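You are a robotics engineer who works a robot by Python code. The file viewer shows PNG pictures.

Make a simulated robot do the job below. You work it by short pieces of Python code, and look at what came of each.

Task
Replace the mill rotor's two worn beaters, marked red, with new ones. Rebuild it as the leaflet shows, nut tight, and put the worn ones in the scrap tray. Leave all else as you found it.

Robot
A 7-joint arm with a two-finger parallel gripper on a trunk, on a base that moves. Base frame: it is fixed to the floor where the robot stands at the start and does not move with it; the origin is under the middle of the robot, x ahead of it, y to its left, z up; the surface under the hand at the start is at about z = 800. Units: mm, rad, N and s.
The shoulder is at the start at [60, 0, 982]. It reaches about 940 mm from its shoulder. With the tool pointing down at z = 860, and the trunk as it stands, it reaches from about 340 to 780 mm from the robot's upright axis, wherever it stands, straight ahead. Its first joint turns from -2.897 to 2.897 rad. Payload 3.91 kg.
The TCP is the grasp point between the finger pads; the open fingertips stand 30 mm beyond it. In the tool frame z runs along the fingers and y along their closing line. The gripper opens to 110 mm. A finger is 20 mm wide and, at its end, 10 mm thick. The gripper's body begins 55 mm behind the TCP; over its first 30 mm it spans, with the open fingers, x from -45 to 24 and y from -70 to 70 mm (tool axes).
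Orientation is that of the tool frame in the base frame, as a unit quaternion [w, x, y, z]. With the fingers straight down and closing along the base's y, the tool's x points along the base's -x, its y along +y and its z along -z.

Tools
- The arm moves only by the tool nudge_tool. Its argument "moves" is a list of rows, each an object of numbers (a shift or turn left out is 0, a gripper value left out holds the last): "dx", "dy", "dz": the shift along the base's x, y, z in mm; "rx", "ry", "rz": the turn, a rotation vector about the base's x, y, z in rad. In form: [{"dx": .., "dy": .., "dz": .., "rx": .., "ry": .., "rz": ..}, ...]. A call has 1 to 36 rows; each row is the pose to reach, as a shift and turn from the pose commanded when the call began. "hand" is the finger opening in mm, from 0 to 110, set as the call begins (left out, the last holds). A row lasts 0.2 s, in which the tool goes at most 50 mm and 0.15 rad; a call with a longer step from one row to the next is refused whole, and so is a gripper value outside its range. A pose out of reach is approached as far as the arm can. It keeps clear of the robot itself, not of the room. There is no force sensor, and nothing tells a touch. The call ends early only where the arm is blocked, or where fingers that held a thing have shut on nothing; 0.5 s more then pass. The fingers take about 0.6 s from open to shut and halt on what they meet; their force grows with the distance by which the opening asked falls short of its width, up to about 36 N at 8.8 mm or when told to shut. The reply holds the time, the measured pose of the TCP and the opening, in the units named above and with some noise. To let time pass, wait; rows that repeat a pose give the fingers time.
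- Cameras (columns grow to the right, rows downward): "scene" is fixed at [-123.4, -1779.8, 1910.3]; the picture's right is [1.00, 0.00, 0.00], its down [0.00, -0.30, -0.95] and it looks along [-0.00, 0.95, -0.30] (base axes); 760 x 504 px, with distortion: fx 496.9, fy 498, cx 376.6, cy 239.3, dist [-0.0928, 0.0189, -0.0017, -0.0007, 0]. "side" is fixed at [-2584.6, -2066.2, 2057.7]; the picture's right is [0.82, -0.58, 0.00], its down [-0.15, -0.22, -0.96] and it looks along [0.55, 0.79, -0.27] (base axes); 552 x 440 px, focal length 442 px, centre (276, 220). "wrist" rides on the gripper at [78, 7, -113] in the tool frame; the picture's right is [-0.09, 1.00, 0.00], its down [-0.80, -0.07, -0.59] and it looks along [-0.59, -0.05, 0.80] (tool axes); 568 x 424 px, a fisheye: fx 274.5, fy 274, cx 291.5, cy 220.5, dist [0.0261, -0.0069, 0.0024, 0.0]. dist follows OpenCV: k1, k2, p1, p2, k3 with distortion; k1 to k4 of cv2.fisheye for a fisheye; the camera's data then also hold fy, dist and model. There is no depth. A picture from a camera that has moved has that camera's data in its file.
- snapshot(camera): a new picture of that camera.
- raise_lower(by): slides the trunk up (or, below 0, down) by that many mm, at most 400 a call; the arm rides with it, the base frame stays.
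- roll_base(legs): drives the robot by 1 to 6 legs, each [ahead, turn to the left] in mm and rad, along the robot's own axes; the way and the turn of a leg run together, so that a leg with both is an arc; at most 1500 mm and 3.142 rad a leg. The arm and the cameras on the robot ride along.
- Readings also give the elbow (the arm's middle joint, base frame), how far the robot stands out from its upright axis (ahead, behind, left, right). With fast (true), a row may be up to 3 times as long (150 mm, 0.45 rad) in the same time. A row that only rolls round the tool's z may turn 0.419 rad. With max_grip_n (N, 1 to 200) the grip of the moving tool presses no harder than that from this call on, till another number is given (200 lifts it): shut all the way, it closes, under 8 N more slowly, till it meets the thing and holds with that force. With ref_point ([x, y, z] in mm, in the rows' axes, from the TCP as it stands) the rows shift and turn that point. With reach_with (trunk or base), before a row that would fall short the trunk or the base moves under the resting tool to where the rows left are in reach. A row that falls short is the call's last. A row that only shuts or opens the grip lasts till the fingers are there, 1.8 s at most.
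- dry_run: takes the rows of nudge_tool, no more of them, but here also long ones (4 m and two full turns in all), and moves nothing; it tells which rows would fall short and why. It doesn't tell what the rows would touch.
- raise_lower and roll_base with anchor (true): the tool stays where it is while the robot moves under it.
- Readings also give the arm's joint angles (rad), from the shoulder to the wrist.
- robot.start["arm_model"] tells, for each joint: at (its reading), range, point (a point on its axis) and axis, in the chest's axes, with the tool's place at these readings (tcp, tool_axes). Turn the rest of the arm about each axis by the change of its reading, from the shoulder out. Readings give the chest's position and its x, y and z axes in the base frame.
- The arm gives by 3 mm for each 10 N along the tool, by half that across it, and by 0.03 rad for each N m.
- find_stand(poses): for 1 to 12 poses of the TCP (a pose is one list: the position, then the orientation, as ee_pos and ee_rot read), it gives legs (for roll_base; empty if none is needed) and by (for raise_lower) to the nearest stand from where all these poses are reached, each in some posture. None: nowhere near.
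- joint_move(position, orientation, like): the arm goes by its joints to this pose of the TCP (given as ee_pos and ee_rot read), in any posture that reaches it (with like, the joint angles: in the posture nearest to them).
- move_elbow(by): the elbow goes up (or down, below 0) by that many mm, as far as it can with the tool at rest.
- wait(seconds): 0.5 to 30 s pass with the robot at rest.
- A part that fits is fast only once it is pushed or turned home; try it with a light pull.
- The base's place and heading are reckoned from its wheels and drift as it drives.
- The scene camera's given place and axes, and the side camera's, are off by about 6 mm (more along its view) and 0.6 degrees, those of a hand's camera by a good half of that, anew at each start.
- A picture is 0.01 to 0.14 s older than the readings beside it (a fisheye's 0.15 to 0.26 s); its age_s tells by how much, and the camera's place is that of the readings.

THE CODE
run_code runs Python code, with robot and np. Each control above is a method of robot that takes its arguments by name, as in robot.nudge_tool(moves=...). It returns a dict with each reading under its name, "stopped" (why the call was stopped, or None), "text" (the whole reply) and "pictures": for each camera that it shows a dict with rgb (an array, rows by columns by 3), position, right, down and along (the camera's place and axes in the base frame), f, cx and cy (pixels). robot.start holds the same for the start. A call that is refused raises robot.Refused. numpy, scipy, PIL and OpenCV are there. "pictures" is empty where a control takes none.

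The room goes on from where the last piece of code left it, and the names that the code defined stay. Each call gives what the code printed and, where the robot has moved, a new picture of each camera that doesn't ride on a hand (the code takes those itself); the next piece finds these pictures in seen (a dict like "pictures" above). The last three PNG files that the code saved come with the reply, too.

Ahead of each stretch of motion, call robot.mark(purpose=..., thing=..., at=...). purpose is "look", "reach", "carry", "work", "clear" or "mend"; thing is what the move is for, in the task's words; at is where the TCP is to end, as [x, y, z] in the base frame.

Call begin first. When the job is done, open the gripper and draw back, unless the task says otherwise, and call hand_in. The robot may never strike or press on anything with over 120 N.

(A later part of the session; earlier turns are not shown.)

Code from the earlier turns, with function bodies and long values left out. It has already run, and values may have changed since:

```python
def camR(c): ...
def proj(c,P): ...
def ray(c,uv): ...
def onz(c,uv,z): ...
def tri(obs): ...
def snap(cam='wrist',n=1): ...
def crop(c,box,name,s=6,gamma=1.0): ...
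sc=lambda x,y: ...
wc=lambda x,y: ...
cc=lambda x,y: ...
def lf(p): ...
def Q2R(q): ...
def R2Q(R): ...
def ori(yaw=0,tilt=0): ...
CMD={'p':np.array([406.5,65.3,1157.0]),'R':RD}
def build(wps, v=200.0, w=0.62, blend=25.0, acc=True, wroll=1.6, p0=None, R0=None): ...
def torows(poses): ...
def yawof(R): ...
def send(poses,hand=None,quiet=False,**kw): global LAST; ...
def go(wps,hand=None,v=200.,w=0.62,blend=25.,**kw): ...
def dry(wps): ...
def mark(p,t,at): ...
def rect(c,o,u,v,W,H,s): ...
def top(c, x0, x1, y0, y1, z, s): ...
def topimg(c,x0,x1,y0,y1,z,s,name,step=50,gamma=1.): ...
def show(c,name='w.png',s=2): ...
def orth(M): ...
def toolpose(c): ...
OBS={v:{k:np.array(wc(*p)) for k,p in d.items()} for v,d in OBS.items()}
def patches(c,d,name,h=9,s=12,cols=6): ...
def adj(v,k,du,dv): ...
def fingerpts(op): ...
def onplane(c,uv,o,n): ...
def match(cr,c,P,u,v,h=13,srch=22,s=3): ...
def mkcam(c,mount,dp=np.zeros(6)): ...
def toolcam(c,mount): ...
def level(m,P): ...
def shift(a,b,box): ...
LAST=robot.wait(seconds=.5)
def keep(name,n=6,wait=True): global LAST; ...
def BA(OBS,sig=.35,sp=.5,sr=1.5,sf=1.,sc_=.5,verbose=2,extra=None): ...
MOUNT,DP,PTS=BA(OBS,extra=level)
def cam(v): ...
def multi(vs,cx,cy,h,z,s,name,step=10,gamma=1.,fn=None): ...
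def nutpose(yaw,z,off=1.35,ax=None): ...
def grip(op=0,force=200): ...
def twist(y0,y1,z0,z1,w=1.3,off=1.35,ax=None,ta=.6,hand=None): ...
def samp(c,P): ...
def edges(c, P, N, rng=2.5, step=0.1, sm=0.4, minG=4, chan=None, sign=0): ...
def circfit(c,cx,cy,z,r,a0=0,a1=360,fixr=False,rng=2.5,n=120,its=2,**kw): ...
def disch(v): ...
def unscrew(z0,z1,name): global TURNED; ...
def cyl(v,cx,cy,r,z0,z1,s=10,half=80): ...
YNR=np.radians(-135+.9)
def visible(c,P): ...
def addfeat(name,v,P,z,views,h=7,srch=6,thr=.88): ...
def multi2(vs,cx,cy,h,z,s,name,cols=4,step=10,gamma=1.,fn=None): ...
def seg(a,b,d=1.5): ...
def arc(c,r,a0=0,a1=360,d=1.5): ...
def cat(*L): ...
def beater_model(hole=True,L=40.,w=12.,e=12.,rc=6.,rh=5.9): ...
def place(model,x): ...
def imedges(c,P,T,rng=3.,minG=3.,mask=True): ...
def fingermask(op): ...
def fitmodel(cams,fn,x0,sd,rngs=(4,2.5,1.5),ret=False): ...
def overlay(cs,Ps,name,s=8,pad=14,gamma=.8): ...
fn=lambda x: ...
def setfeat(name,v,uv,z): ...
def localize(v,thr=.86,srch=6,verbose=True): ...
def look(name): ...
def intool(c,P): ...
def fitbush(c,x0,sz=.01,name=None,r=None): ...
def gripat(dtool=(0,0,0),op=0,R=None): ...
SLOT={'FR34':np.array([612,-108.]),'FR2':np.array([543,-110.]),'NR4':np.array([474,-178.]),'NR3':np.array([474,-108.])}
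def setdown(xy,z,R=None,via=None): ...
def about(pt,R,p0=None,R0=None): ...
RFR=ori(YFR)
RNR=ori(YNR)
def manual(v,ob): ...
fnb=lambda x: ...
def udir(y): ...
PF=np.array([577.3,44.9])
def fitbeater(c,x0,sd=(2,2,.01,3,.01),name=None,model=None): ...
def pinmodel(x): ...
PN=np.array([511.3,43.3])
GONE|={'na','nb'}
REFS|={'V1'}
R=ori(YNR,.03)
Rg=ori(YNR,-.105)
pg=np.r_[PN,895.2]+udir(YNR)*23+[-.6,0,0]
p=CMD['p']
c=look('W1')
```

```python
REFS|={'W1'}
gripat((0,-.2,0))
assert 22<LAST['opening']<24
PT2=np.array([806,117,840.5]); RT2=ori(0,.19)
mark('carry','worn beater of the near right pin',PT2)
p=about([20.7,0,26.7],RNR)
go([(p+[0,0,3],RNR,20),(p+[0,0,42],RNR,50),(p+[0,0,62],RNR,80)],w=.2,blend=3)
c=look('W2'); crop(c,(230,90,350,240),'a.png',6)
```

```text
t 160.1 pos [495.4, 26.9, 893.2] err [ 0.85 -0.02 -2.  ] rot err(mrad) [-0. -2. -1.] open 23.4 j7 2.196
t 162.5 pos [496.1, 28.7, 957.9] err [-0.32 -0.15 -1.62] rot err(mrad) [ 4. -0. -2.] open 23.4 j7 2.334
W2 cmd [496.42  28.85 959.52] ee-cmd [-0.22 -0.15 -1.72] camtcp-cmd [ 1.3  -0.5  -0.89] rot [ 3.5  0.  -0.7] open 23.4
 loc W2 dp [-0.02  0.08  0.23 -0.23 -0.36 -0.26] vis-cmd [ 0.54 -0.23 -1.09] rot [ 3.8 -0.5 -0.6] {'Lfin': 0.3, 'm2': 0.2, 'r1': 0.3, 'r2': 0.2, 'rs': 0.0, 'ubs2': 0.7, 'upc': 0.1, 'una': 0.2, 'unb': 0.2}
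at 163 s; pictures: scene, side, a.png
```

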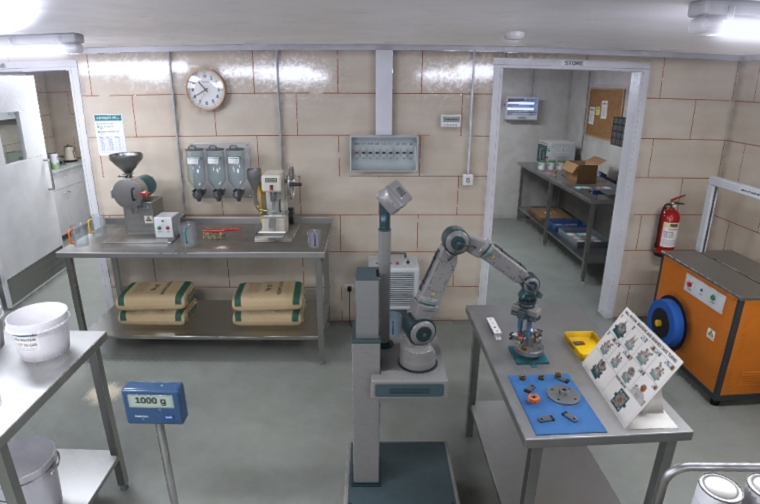

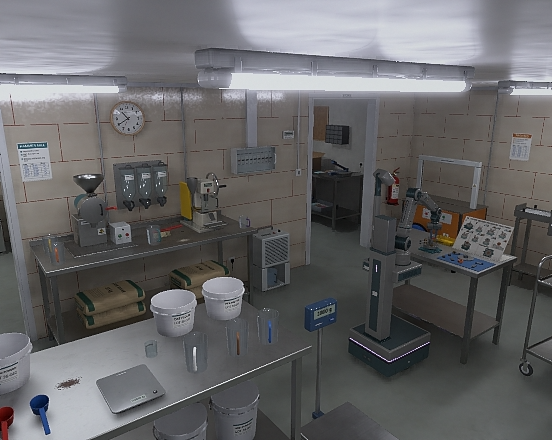

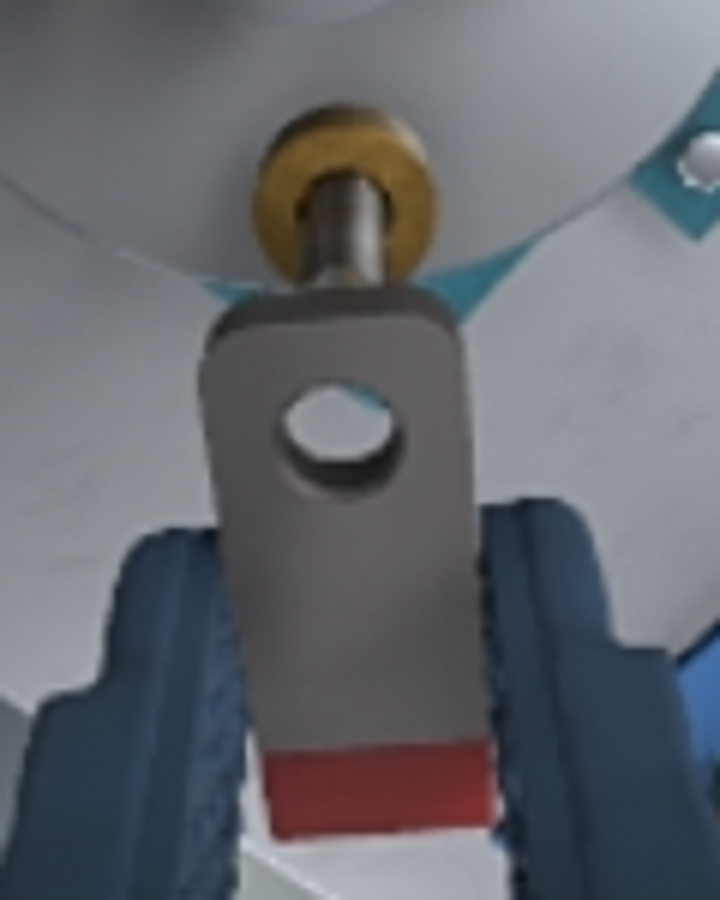

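```python
PT2=np.array([806,117,840.])
wps=[([503,20,990],ori(-2.2)),([680,95,985],ori(-.8,.05)),(PT2+[-6,0,55],RT2),(PT2+[0,0,10],RT2,100),(PT2,RT2,35)]
r=robot.dry_run(moves=torows([(np.array(w_[0],float),w_[1]) for w_ in wps])); print(r['text'])
assert 'every row' in r['text']
go(wps,v=170,w=.68,blend=15)
c=look('W3'); show(c,'a.png')
for v in ('L','M','P','O','K'):
    try:
        print(v,end=''); fitbeater(cam(v),[462,-365,812.4,10,0])
    except Exception as e: print(e)
multi2(['L','P','O'],478,-362,40,812.4,6,'c.png',cols=3,gamma=.8)
```

```text
every row is in reach
t 167.9 pos [806.9, 116.4, 838.9] err [ 0.9 -0.6 -1.1] rot err(mrad) [-2. -0. -4.] open 23.4 j7 0.232
W3 cmd [806. 117. 840.] ee-cmd [ 0.8 -0.5 -1.1] camtcp-cmd [-0.13 -0.1  -0.99] rot [ 1.   4.  -1.9] open 23.4
few features []
L beater [ 461.72 -363.4   812.4    10.24   -0.  ] (47, 47) hole in tool [105.01  21.43  27.1 ] yaw in tool deg -89.65
M beater [ 463.39 -362.84  812.4    10.86    0.  ] (10, 10) hole in tool [138.8    1.34 117.1 ] yaw in tool deg -74.09
P beater [ 462.35 -364.34  812.4    10.01   -0.  ] (66, 66) hole in tool [ 129.73 -142.96   35.4 ] yaw in tool deg 9.86
O beater [ 463.36 -364.67  812.4    10.      0.  ] (97, 97) hole in tool [  97.4  -314.18  180.63] yaw in tool deg 9.73
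K beater [ 462.69 -364.03  812.4    10.49    0.  ] (97, 97) hole in tool [ 57.1  338.93 181.73] yaw in tool deg -149.78
at 168 s; pictures: scene, side, a.png, c.png
```

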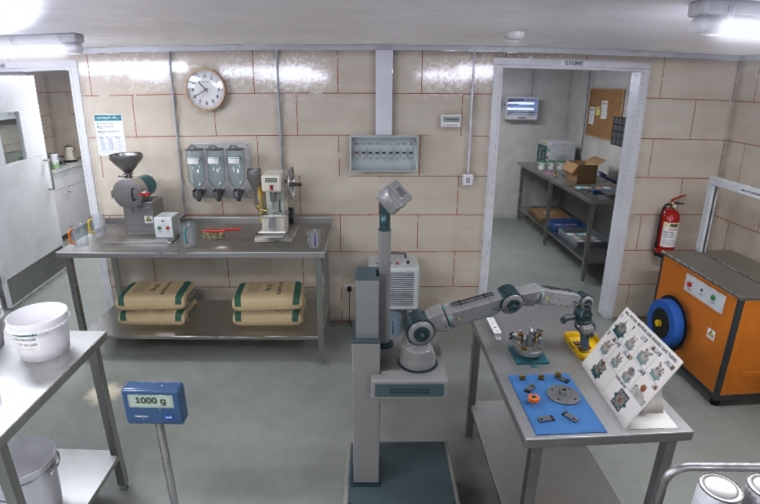

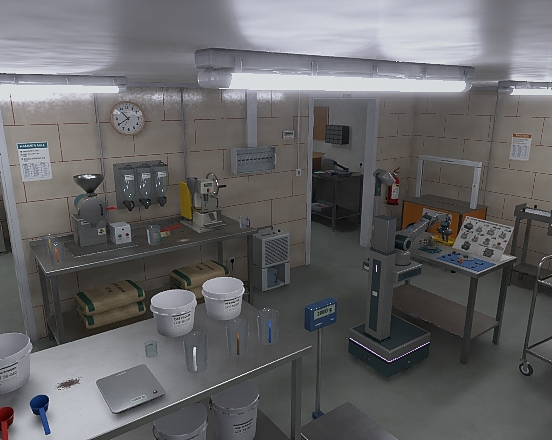

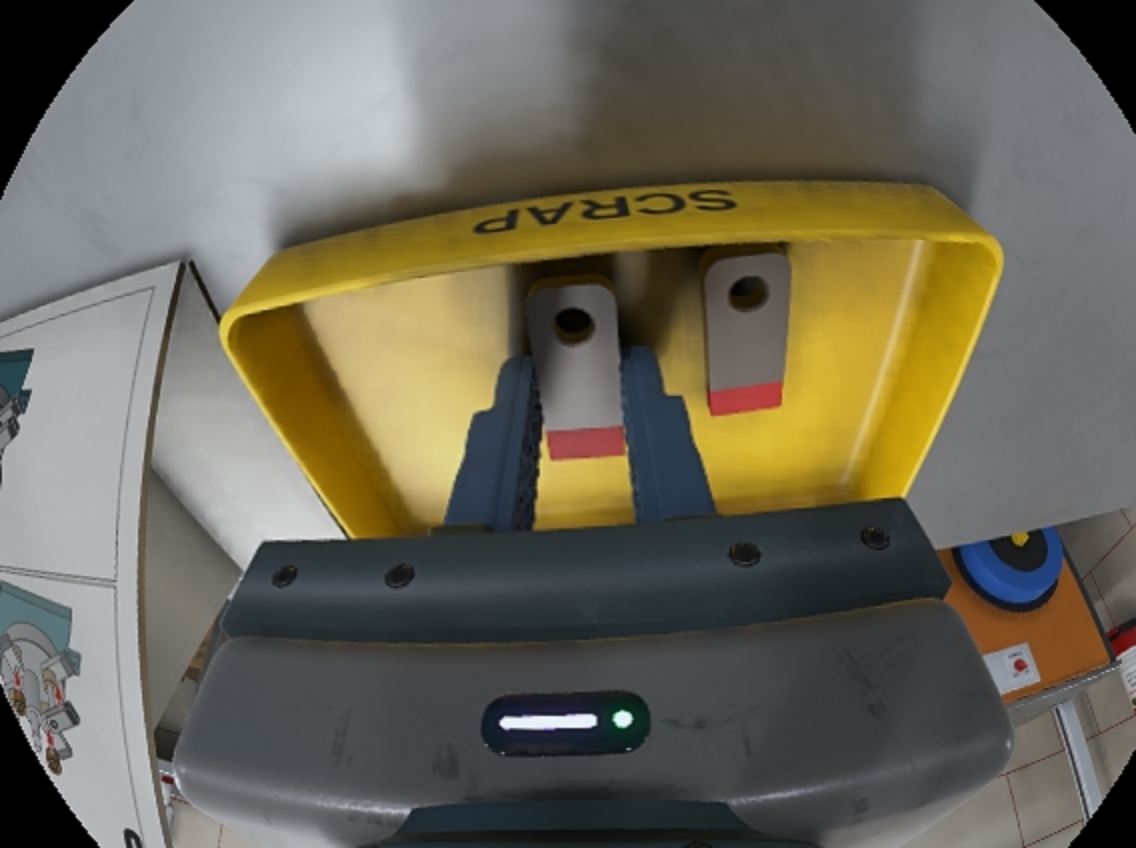

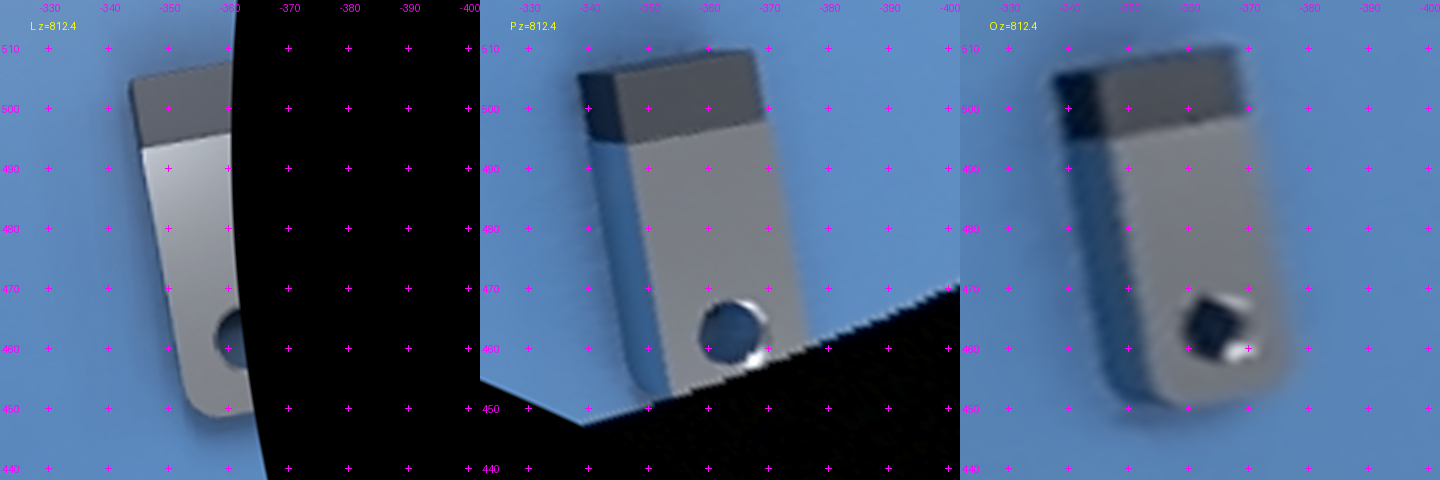

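```python
mark('clear','worn beater of the near right pin',PT2+[-10,0,55])
grip(38)
H2=np.array([578.2,-367.]); Y2=np.radians(121.6); R2_=ori(Y2); pg=np.r_[H2,836.5]+udir(Y2)*20
mark('reach','new beater',pg)
go([(PT2+[-10,0,55],RT2,120),([680,45,955],ori(.35)),([590,-260,915],ori(1.75)),(pg+[0,0,28],R2_)],v=200,w=.68,blend=22)
c=look('X1'); show(c,'a.png'); x=fitbeater(c,[*H2,812.8,121.6,0],name='c.png')
```

```text
t 169.0 pos [806.9, 116.7, 838.8] err [ 0.9 -0.3 -1.2] rot err(mrad) [-2. -0. -4.] open 38.4 j7 0.232
t 173.7 pos [567.5, -349.8, 865.1] err [-0.22  0.17  0.6 ] rot err(mrad) [ 1.  2. -0.] open 38.4 j7 -2.388
X1 cmd [ 567.72 -349.97  864.5 ] ee-cmd [-0.12  0.57  0.6 ] camtcp-cmd [-0.75  0.42 -0.48] rot [-1.   5.2  0.4] open 38.4
 loc X1 dp [ 0.53 -0.42  0.24 -0.45  0.17  0.27] vis-cmd [0.22 0.1  0.28] rot [-1.3  4.1 -1. ] {'b1': 0.3, 'm3': 3.8}
 beater [ 577.87 -366.1   812.8   121.71   -0.  ] (97, 97) hole in tool [19.09 -0.19 51.96] yaw in tool deg 0.17
at 174 s; pictures: scene, side, a.png, c.png
```

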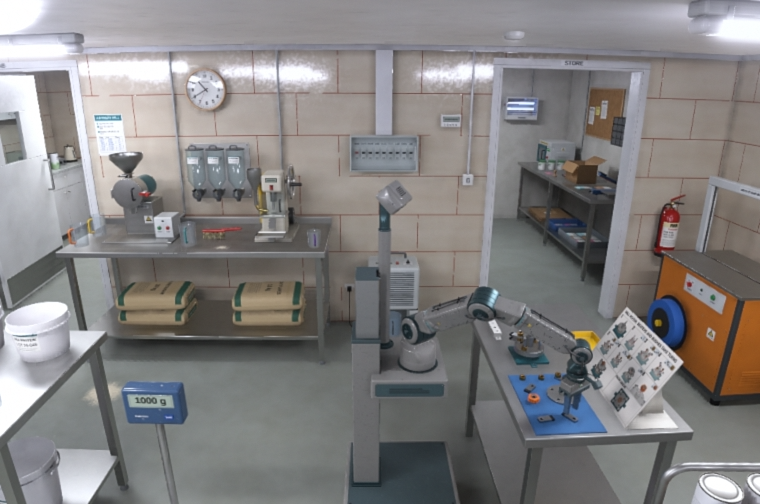

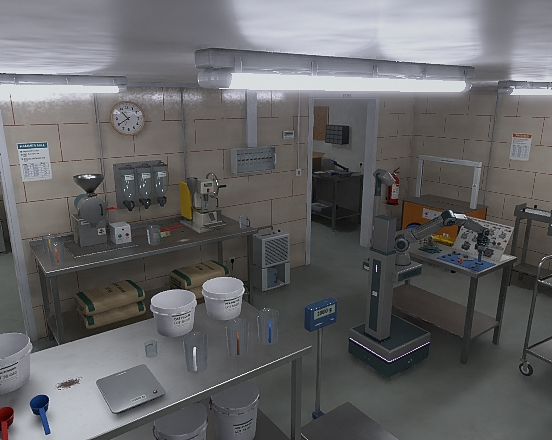

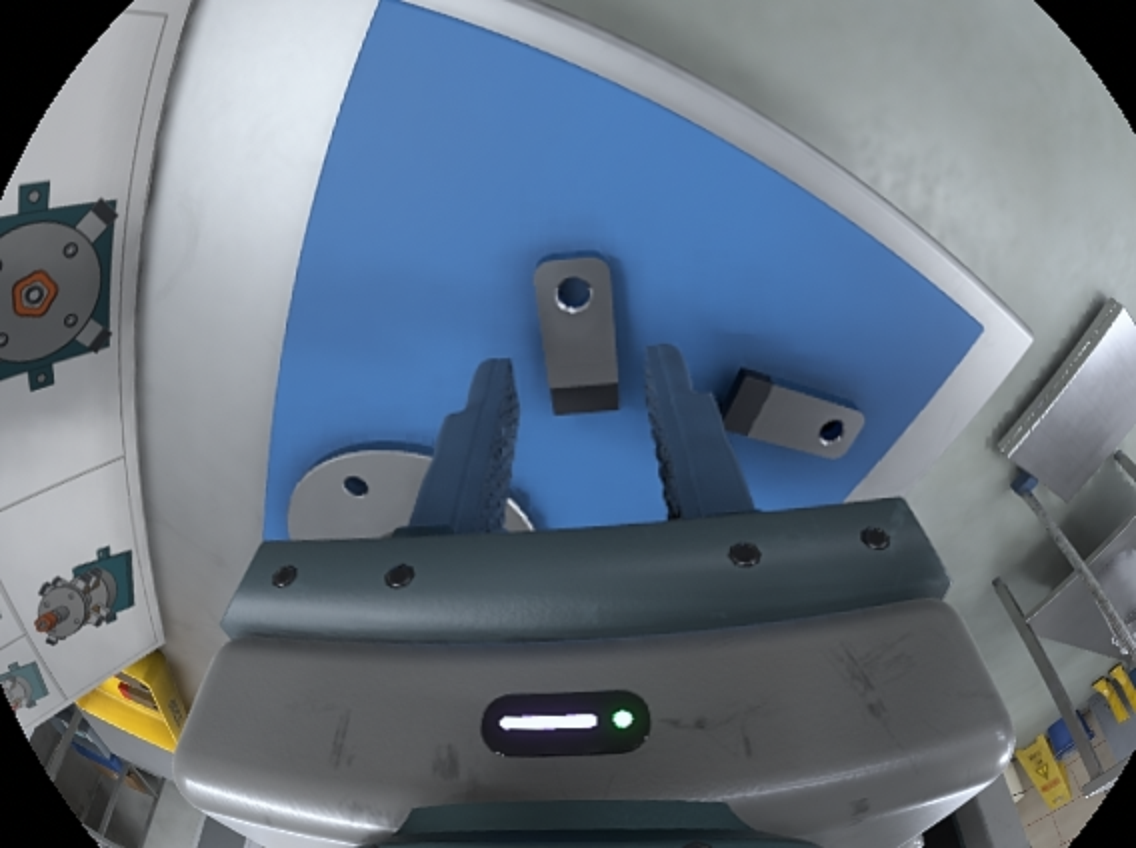

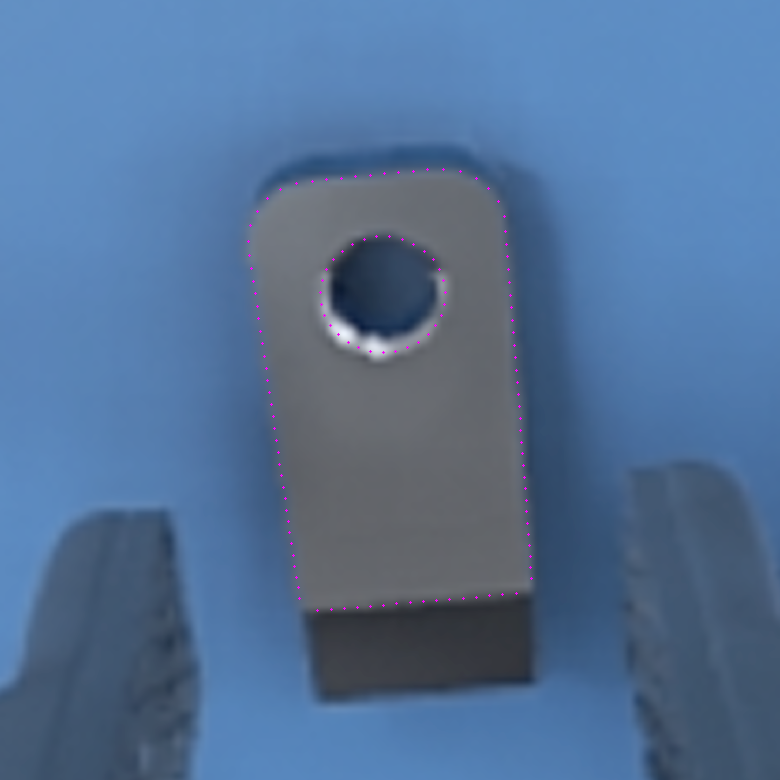

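```python
ob=[(cam('U1'),wc(709.5,143)),(cam('V1'),wc(769.5,248.5)),(cam('W1'),wc(781,139))]
print(tri(ob),[onz(c_,u,904.7) for c_,u in ob])
GONE|={'b2'}
go([(pg+[-.3,.5,0],R2_,60)])
grip(0)
assert 22<LAST['opening']<24
c=look('X2'); x=fitbeater(c,[*H2,812.8,121.6,0],name='c.png'); HT=intool(c,x[:3])
x=fitbeater(c,x,(2,2,3,3,.01))
x_=fitbeater(cam('U4'),[488,-163.5,812.8,226,0]); x_=fitbeater(cam('U4'),x_,(2,2,3,3,.01))
def tcpfor(hole,z,R,HT): 
    p=np.r_[hole,0]-R.apply(HT); p[2]=z; return p
ph=tcpfor(PF,975,RFR,HT)
mark('carry','new beater',tcpfor(PF,882,RFR,HT))
p=CMD['p']
go([(p+[0,0,35],None,110),([595,-200,930],ori(.8)),([600,-20,975],ori(-.55)),(ph,RFR)],v=190,w=.68,blend=20)
c=look('X3'); show(c,'a.png'); multi2(['W1','V1','X3'],577,45,15,904.7,14,'b.png',cols=3,step=5,gamma=.7)
```

```text
(array([577.55,  45.71, 907.98]), [array([0.01, 0.31]), array([-0.41, -0.08]), array([ 0.46, -0.42])]) [array([578.19,  45.32, 904.7 ]), array([577.76,  44.05, 904.7 ]), array([578.15,  44.95, 904.7 ])]
t 175.2 pos [568.1, -348.0, 837.5] err [0.68 1.47 1.  ] rot err(mrad) [-1.  3. -3.] open 38.1 j7 -2.372
t 175.7 pos [568.1, -348.0, 837.5] err [0.68 1.47 1.  ] rot err(mrad) [-2.  1. -3.] open 23.3 j7 -2.372
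X2 cmd [ 567.42 -349.47  836.5 ] ee-cmd [0.68 1.47 1.  ] camtcp-cmd [ 0.51 -0.51 -0.31] rot [-2.6  4.7 -1.1] open 23.3
 loc X2 dp [ 0.75 -0.22 -0.05 -0.21 -0.    0.27] vis-cmd [1.48 0.29 0.27] rot [-2.4  2.8 -1.7] {'b1': 0.2, 'm3': 4.1}
 beater [ 579.   -366.17  812.8   121.18   -0.  ] (51, 53) hole in tool [19.76  0.18 23.98] yaw in tool deg -0.33
 beater [ 579.22 -366.62  813.95  121.03   -0.  ] (53, 53) hole in tool [20.26  0.23 22.84] yaw in tool deg -0.47
 beater [ 488.45 -163.09  812.8   225.7    -0.  ] (53, 54) hole in tool [20.4  -0.17 24.45] yaw in tool deg -0.19
 beater [ 488.53 -163.02  813.    225.66    0.  ] (53, 54) hole in tool [20.51 -0.16 24.25] yaw in tool deg -0.23
t 181.7 pos [592.5, 32.2, 974.9] err [ 1.14  1.18 -0.1 ] rot err(mrad) [-2.  5.  3.] open 23.3 j7 0.876
X3 cmd [591.36  31.02 975.  ] ee-cmd [ 0.94  0.88 -1.6 ] camtcp-cmd [ 0.73  0.03 -1.  ] rot [-0.5  2.5  3.1] open 23.3
 loc X3 dp [-0.34  0.63  0.69 -0.06  0.56  0.24] vis-cmd [ 0.52  1.1  -0.6 ] rot [-0.9  3.1  4.5] {'m1': 0.1, 'fa': 0.2, 'fb': 0.8, 'flpin': 0.1}
at 182 s; pictures: scene, side, c.png, a.png, b.png
```

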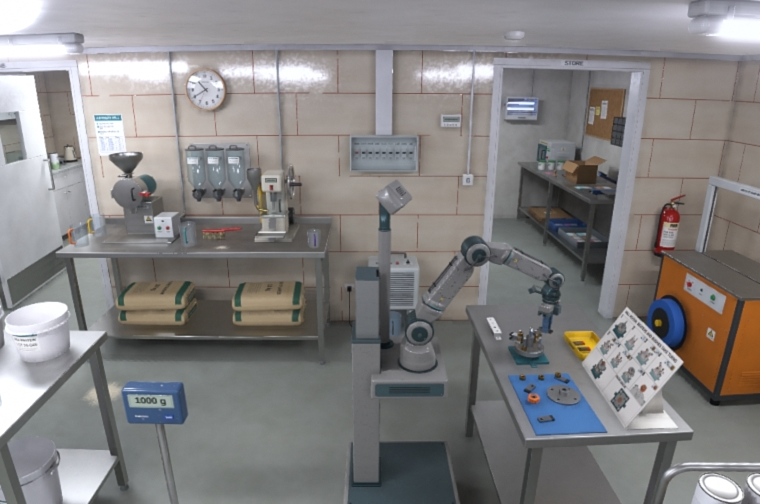

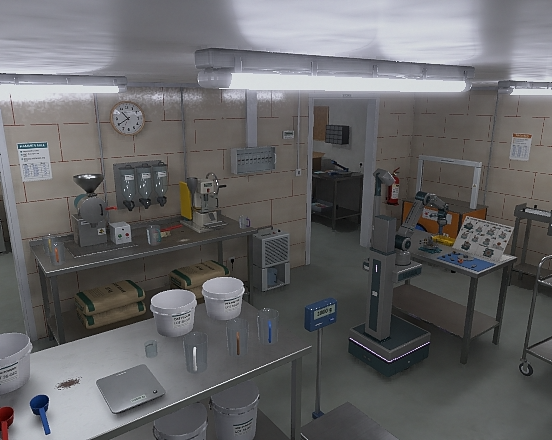

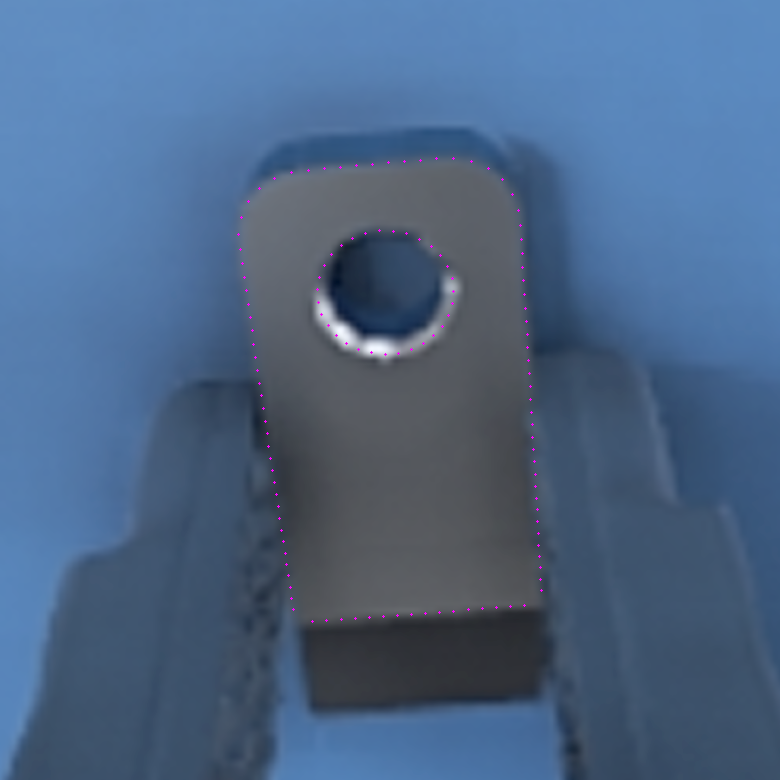

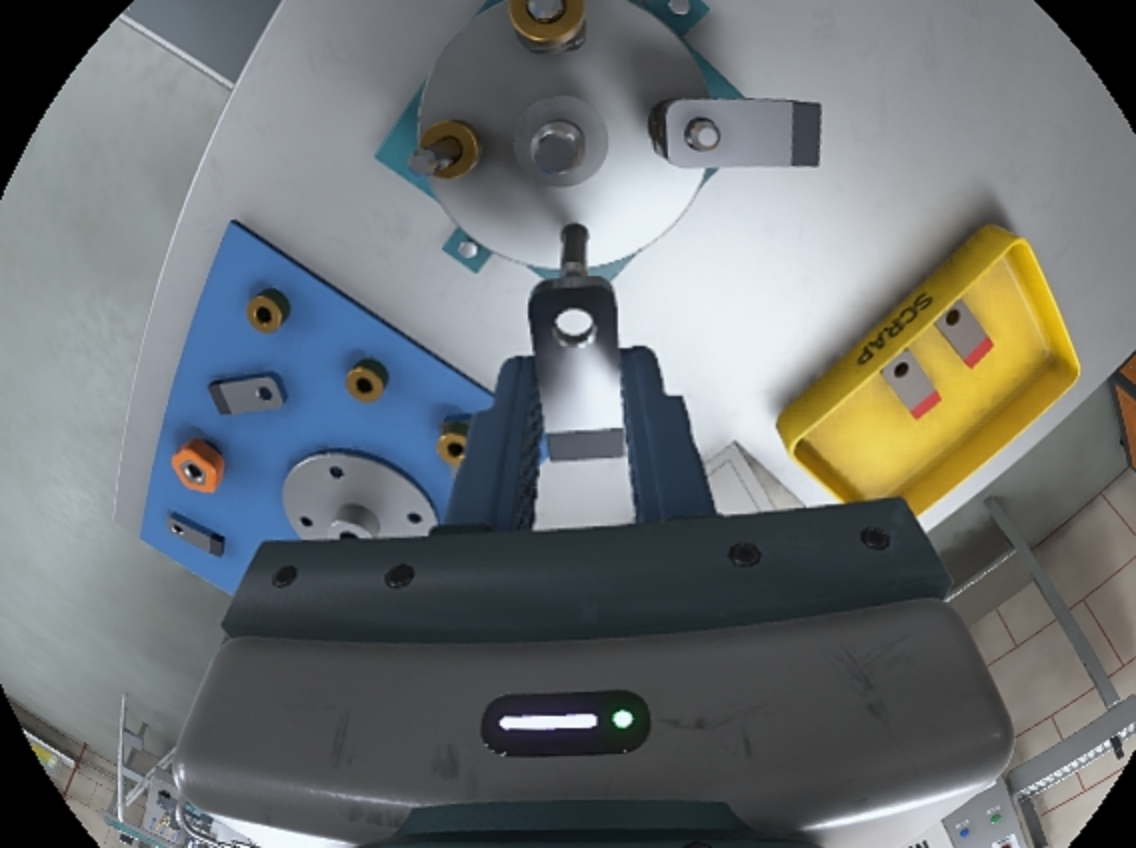

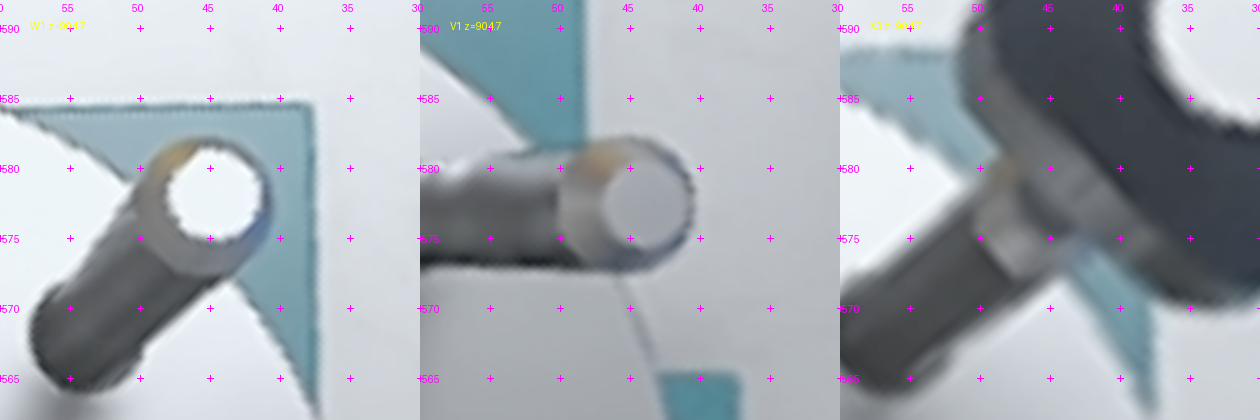

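```python
HT=np.array([20.,.2,23.5]); PF=np.array([577.5,44.8]); REFS|={'X3'}
def offs(c,HT,pin):
    h=c['tp']+c['tR'].apply(HT+np.array([0,0,8.])); d=np.asarray(pin)-h[:2]; print(' hole bottom',h,'to pin',d); return d
go([(tcpfor(PF,941.5,RFR,HT)+[-.3,-.8,0],RFR)],v=80)
c=look('X4'); d=offs(c,HT,PF); crop(c,(245,110,335,220),'a.png',8,gamma=.7)
```

```text
t 183.2 pos [592.5, 30.9, 941.9] err [1.08 0.96 0.4 ] rot err(mrad) [-3.  3.  5.] open 23.3 j7 0.876
X4 cmd [591.42  29.94 941.5 ] ee-cmd [0.98 0.76 0.8 ] camtcp-cmd [-0.05  0.98 -0.09] rot [-0.4  2.3  4.2] open 23.3
 loc X4 dp [-0.19  0.26 -0.4  -0.24 -0.09  0.11] vis-cmd [ 0.26  1.08 -0.02] rot [-1.9  2.7  4.9] {'m1': 0.1, 'm2': 0.0, 'fa': 0.3, 'fb': 1.0, 'flpin': 0.2}
 hole bottom [577.31  44.95 909.99] to pin [ 0.19 -0.15]
at 184 s; pictures: scene, side, a.png
```

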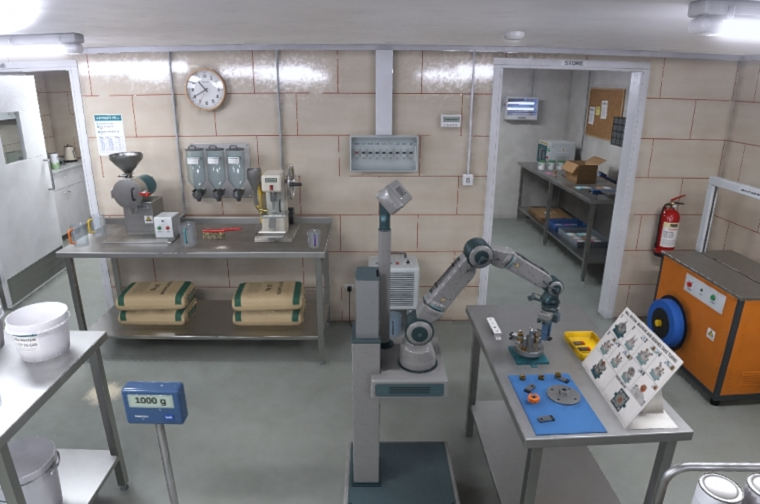

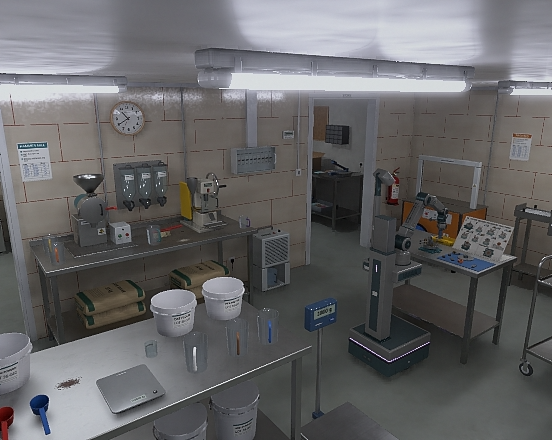

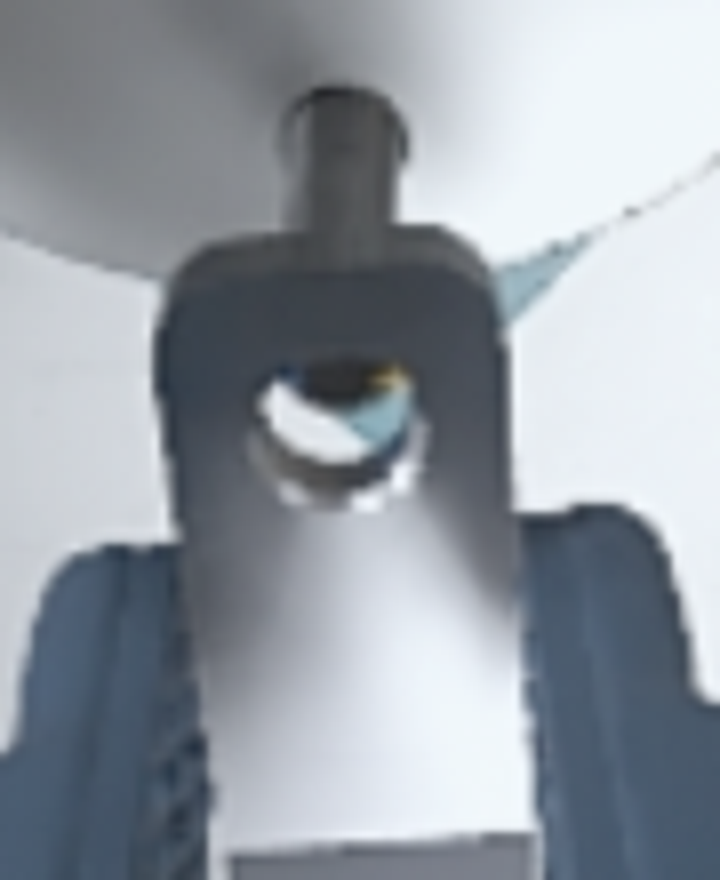

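```python
def insert(d,zend):
    p=CMD['p']+np.r_[d,0]
    go([(p+[0,0,-2],None,14),(p+[0,0,-13],None,22),(np.r_[p[:2],zend+5],None,50),(np.r_[p[:2],zend],None,25)],blend=1.5)
insert(d,881.8)
c=look('X5'); offs(c,HT,PF); show(c,'a.png')
```

```text
t 185.9 pos [592.5, 31.4, 882.3] err [0.88 1.61 0.5 ] rot err(mrad) [-0.  4.  5.] open 23.3 j7 0.88
X5 cmd [591.62  29.79 881.8 ] ee-cmd [0.88 1.61 0.5 ] camtcp-cmd [ 0.45 -0.44  1.  ] rot [-0.   5.8  3.9] open 23.3
 loc X5 dp [-0.12  0.21 -0.91 -1.43  1.39  0.11] vis-cmd [ 0.6   0.8  -0.14] rot [-1.6  6.5  4.8] {'m1': 0.1, 'fa': 0.1, 'fb': 2.2, 'flpin': 0.5}
 hole bottom [577.72  44.54 850.24] to pin [-0.22  0.26]
at 186 s; pictures: scene, side, a.png
```

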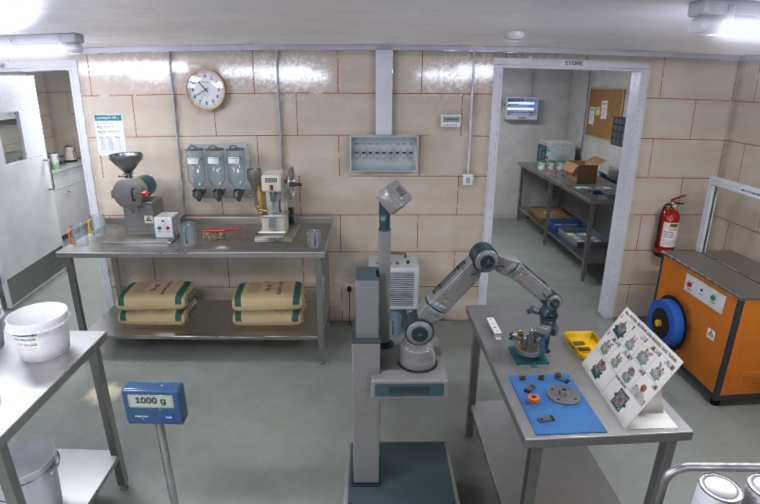

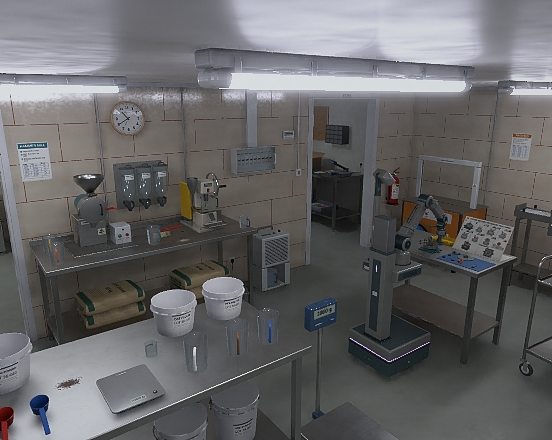

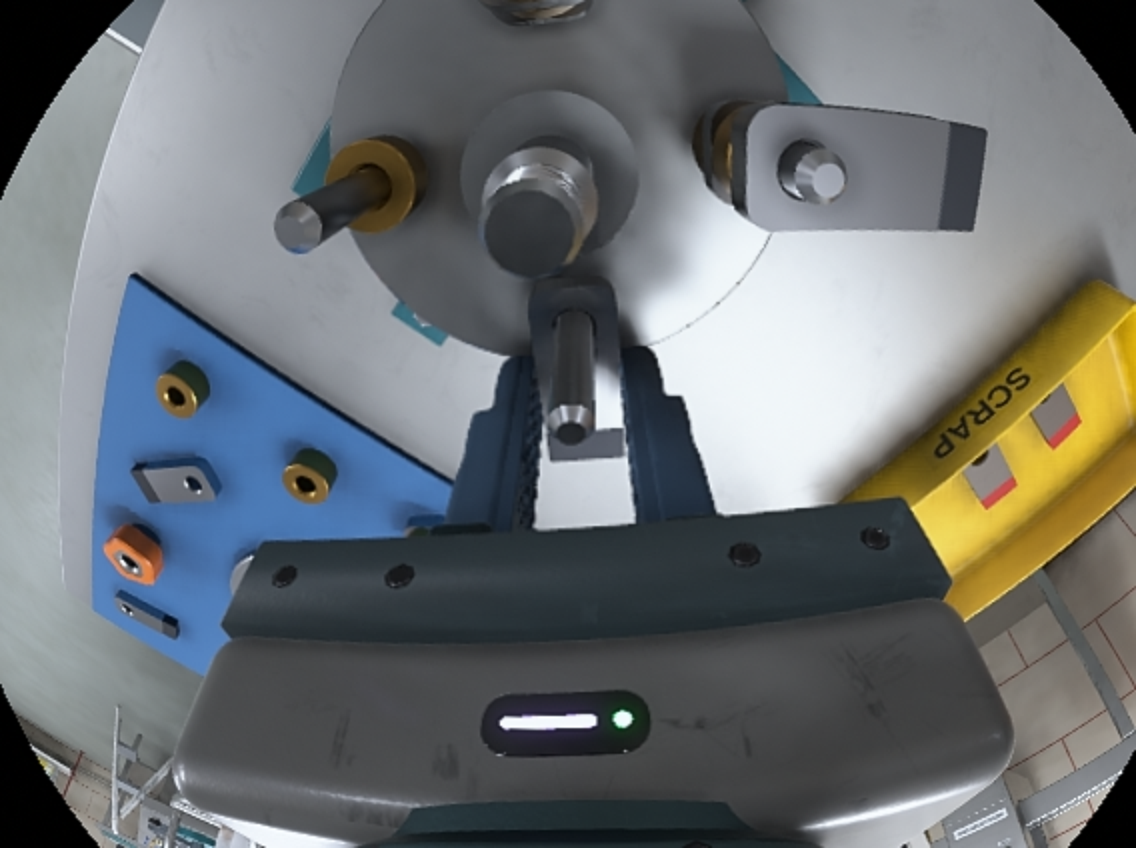

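```python
print('NR pin top',onz(cam('X5'),wc(293,227),904.7),onz(cam('X3'),wc(421,163),904.7))
mark('clear','new beater',CMD['p']+[0,0,55])
grip(38)
pg=np.r_[SLOT['FR2']+[-.3,1.],838.8]
mark('reach','lower bush of the far right pin',pg)
p=CMD['p']
go([(p+[1,-1,62],None,120),([568,-60,935],None),(pg+[0,0,35],None),(pg,None,70)],v=170,blend=14)
c=look('Y1'); x=fitbush(c,[543,-109,818.8],name='a.png')
```

```text
NR pin top [512.14  44.53 904.7 ] [512.1   44.34 904.7 ]
t 187.2 pos [592.5, 31.2, 882.3] err [0.88 1.41 0.5 ] rot err(mrad) [ 3. -3.  5.] open 38.3 j7 0.88
t 190.1 pos [543.4, -108.5, 840.0] err [0.7 0.5 1.2] rot err(mrad) [ 0. -4.  5.] open 38.4 j7 0.595
Y1 cmd [ 542.7 -109.   838.8] ee-cmd [0.7 0.3 0.9] camtcp-cmd [0.89 0.6  1.19] rot [ 0.4 -4.1  3.9] open 38.4
 loc Y1 dp [ 0.56  1.66  1.73  0.41 -0.33  4.09] vis-cmd [1.39 2.12 2.78] rot [ 0.8 -4.6  8.7] {'m1': 0.2, 'upc': 0.3}
 bush [ 543.33 -106.8   818.8    11.73] (60, 78) in tool [ 0.66 -0.56 22.77]
at 191 s; pictures: scene, side, a.png
```

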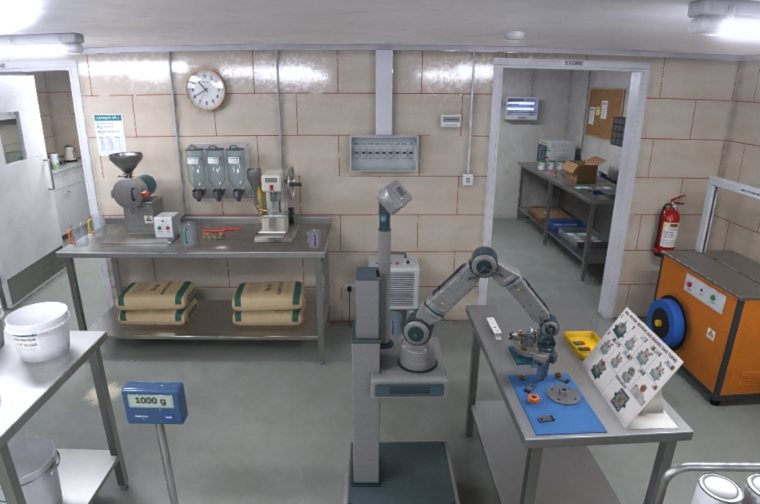

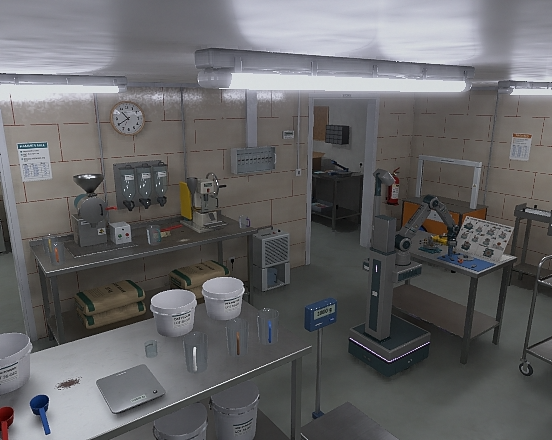

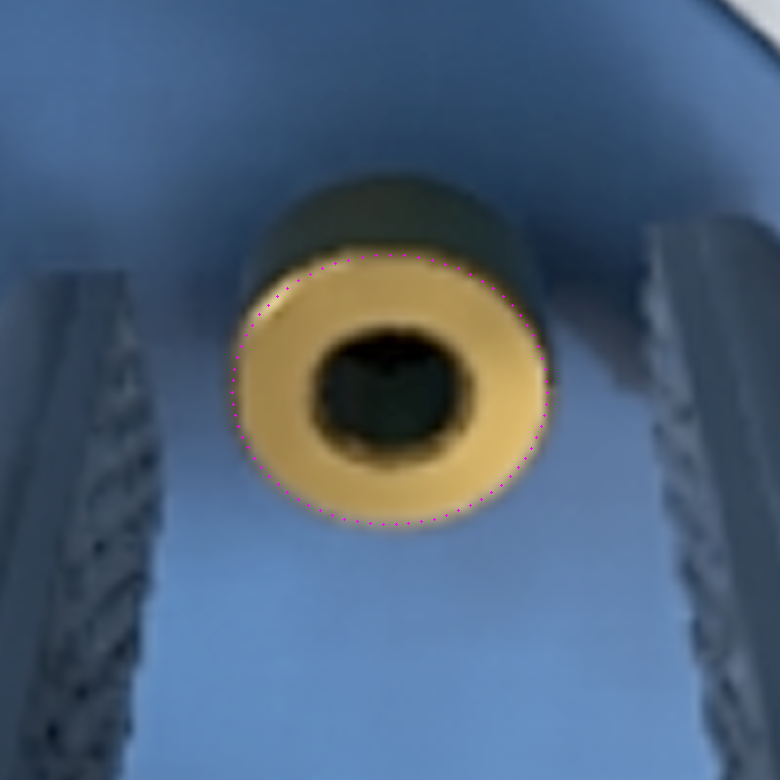

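```python
DP.pop('Y1'); OBS.pop('Y1')
def lookm(name): keep(name); return cam(name)
gripat((.8,-.3,.6))
assert 22<LAST['opening']<24
c=lookm('Y2'); x=fitbush(c,[542.5,-108,818.8],name='a.png'); HB=intool(c,x[:3])
def offs(c,HT,pin,h=8.):
    q=c['tp']+c['tR'].apply(HT+np.array([0,0,h])); d=np.asarray(pin)-q[:2]; print(' hole bottom',q,'to pin',d); return d
mark('carry','lower bush of the far right pin',tcpfor(PF,893,RFR,HB))
ph=tcpfor(PF,904.7+5.5+HB[2]+14,RFR,HB)+[-.3,-.8,0]
p=CMD['p']
go([(p+[0,0,30],None,110),([565,-55,955],None),(ph+[0,0,22],None),(ph,None,60)],v=170,blend=16)
c=look('Y3'); d=offs(c,HB,PF,14); crop(c,(245,120,335,230),'b.png',8,gamma=.7)
```

```text
t 191.1 pos [543.0, -109.1, 839.7] err [ 1.08 -0.44  1.5 ] rot err(mrad) [-1. -2.  5.] open 22.4 j7 0.595
Y2 cmd [ 541.92 -108.66  838.2 ] ee-cmd [ 0.98 -0.44  1.5 ] camtcp-cmd [ 1.66 -0.78  2.46] rot [ 0.6 -3.8  2.7] open 22.4
 bush [ 541.88 -108.24  818.8    11.91] (40, 43) in tool [ 1.73 -0.23 21.37]
t 194.2 pos [579.2, 43.1, 945.8] err [0.6  0.14 0.23] rot err(mrad) [-2. -4.  3.] open 22.4 j7 0.897
Y3 cmd [578.6   42.96 945.57] ee-cmd [ 0.3  -0.06  0.43] camtcp-cmd [ 0.32 -1.6   0.27] rot [ 0.6 -3.4  2.6] open 22.4
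 loc Y3 dp [ 0.5   0.16 -0.01 -0.16 -0.91  1.42] vis-cmd [ 0.82 -0.72  0.38] rot [-0.6 -4.5  4.1] {'m1': 0.1, 'm2': 0.5, 'fa': 0.2, 'fb': 0.1, 'bs2': 0.4, 'flpin': 0.1}
 hole bottom [578.17  43.25 910.57] to pin [-0.67  1.55]
at 195 s; pictures: scene, side, a.png, b.png
```

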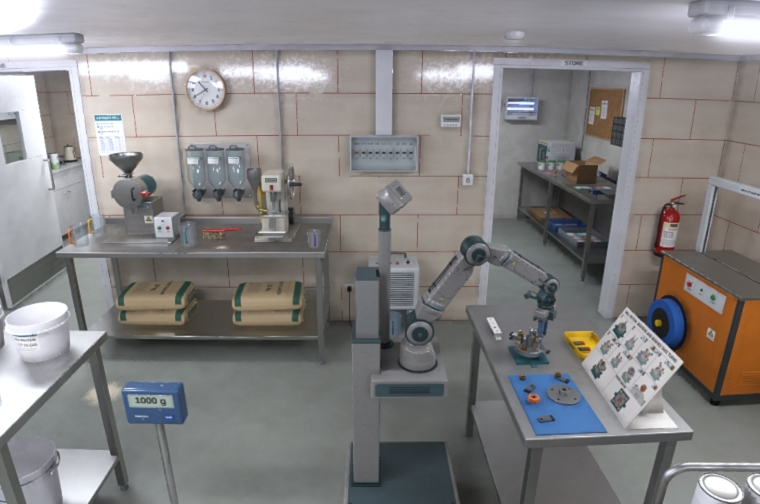

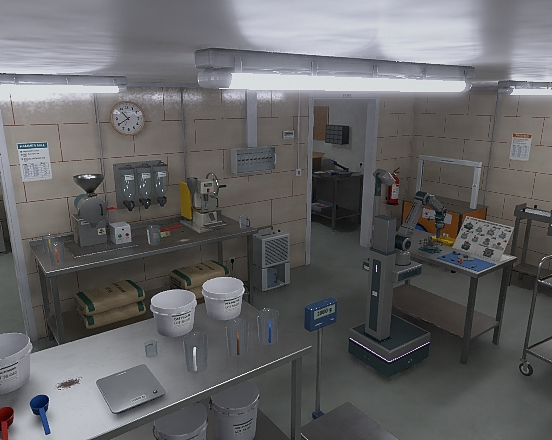

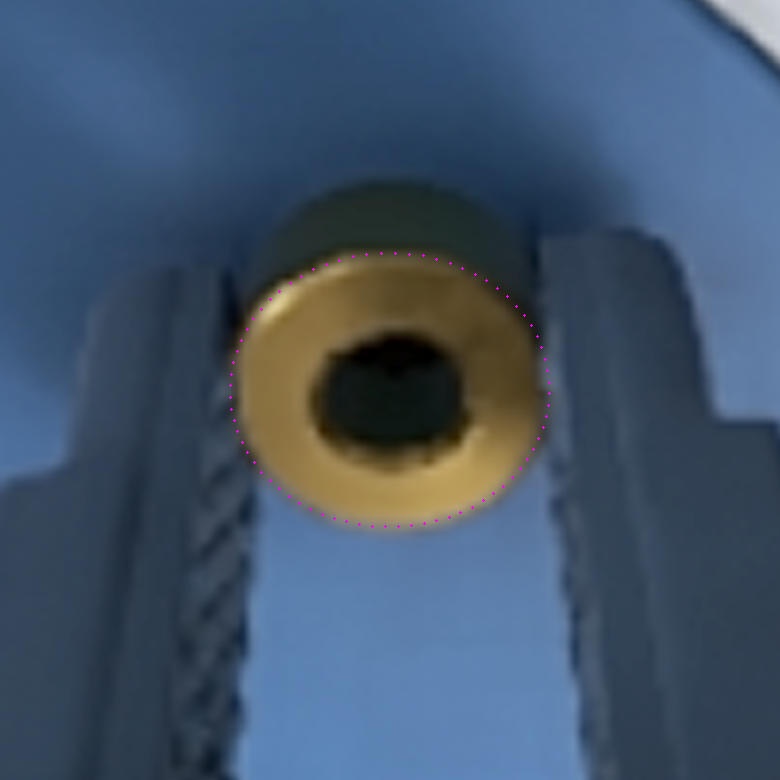

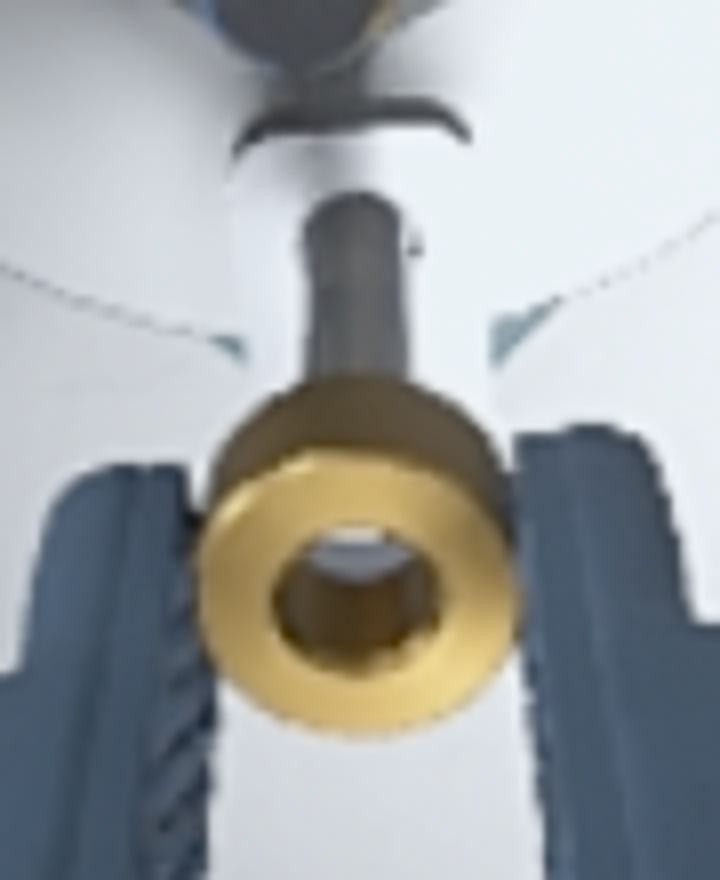

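```python
insert(d*.9,893.5)
c=look('Y4'); offs(c,HB,PF,14); crop(c,(230,130,350,260),'a.png',6)
```

```text
t 196.9 pos [578.2, 44.3, 893.7] err [ 0.2  -0.05  0.2 ] rot err(mrad) [-2. -4.  3.] open 22.4 j7 0.929
Y4 cmd [578.    44.35 893.5 ] ee-cmd [ 0.2  -0.05  0.2 ] camtcp-cmd [-0.14  0.61  0.8 ] rot [ 1.1 -3.1  3.7] open 22.4
 loc Y4 dp [-0.15  0.41 -0.64 -1.17  0.37  1.33] vis-cmd [-0.11  0.61 -0.1 ] rot [-1.4 -3.   4.5] {'m1': 0.2, 'fa': 0.1, 'fb': 0.2, 'flpin': 0.2}
 hole bottom [576.58  45.94 858.02] to pin [ 0.92 -1.14]
at 197 s; pictures: scene, side, a.png
```

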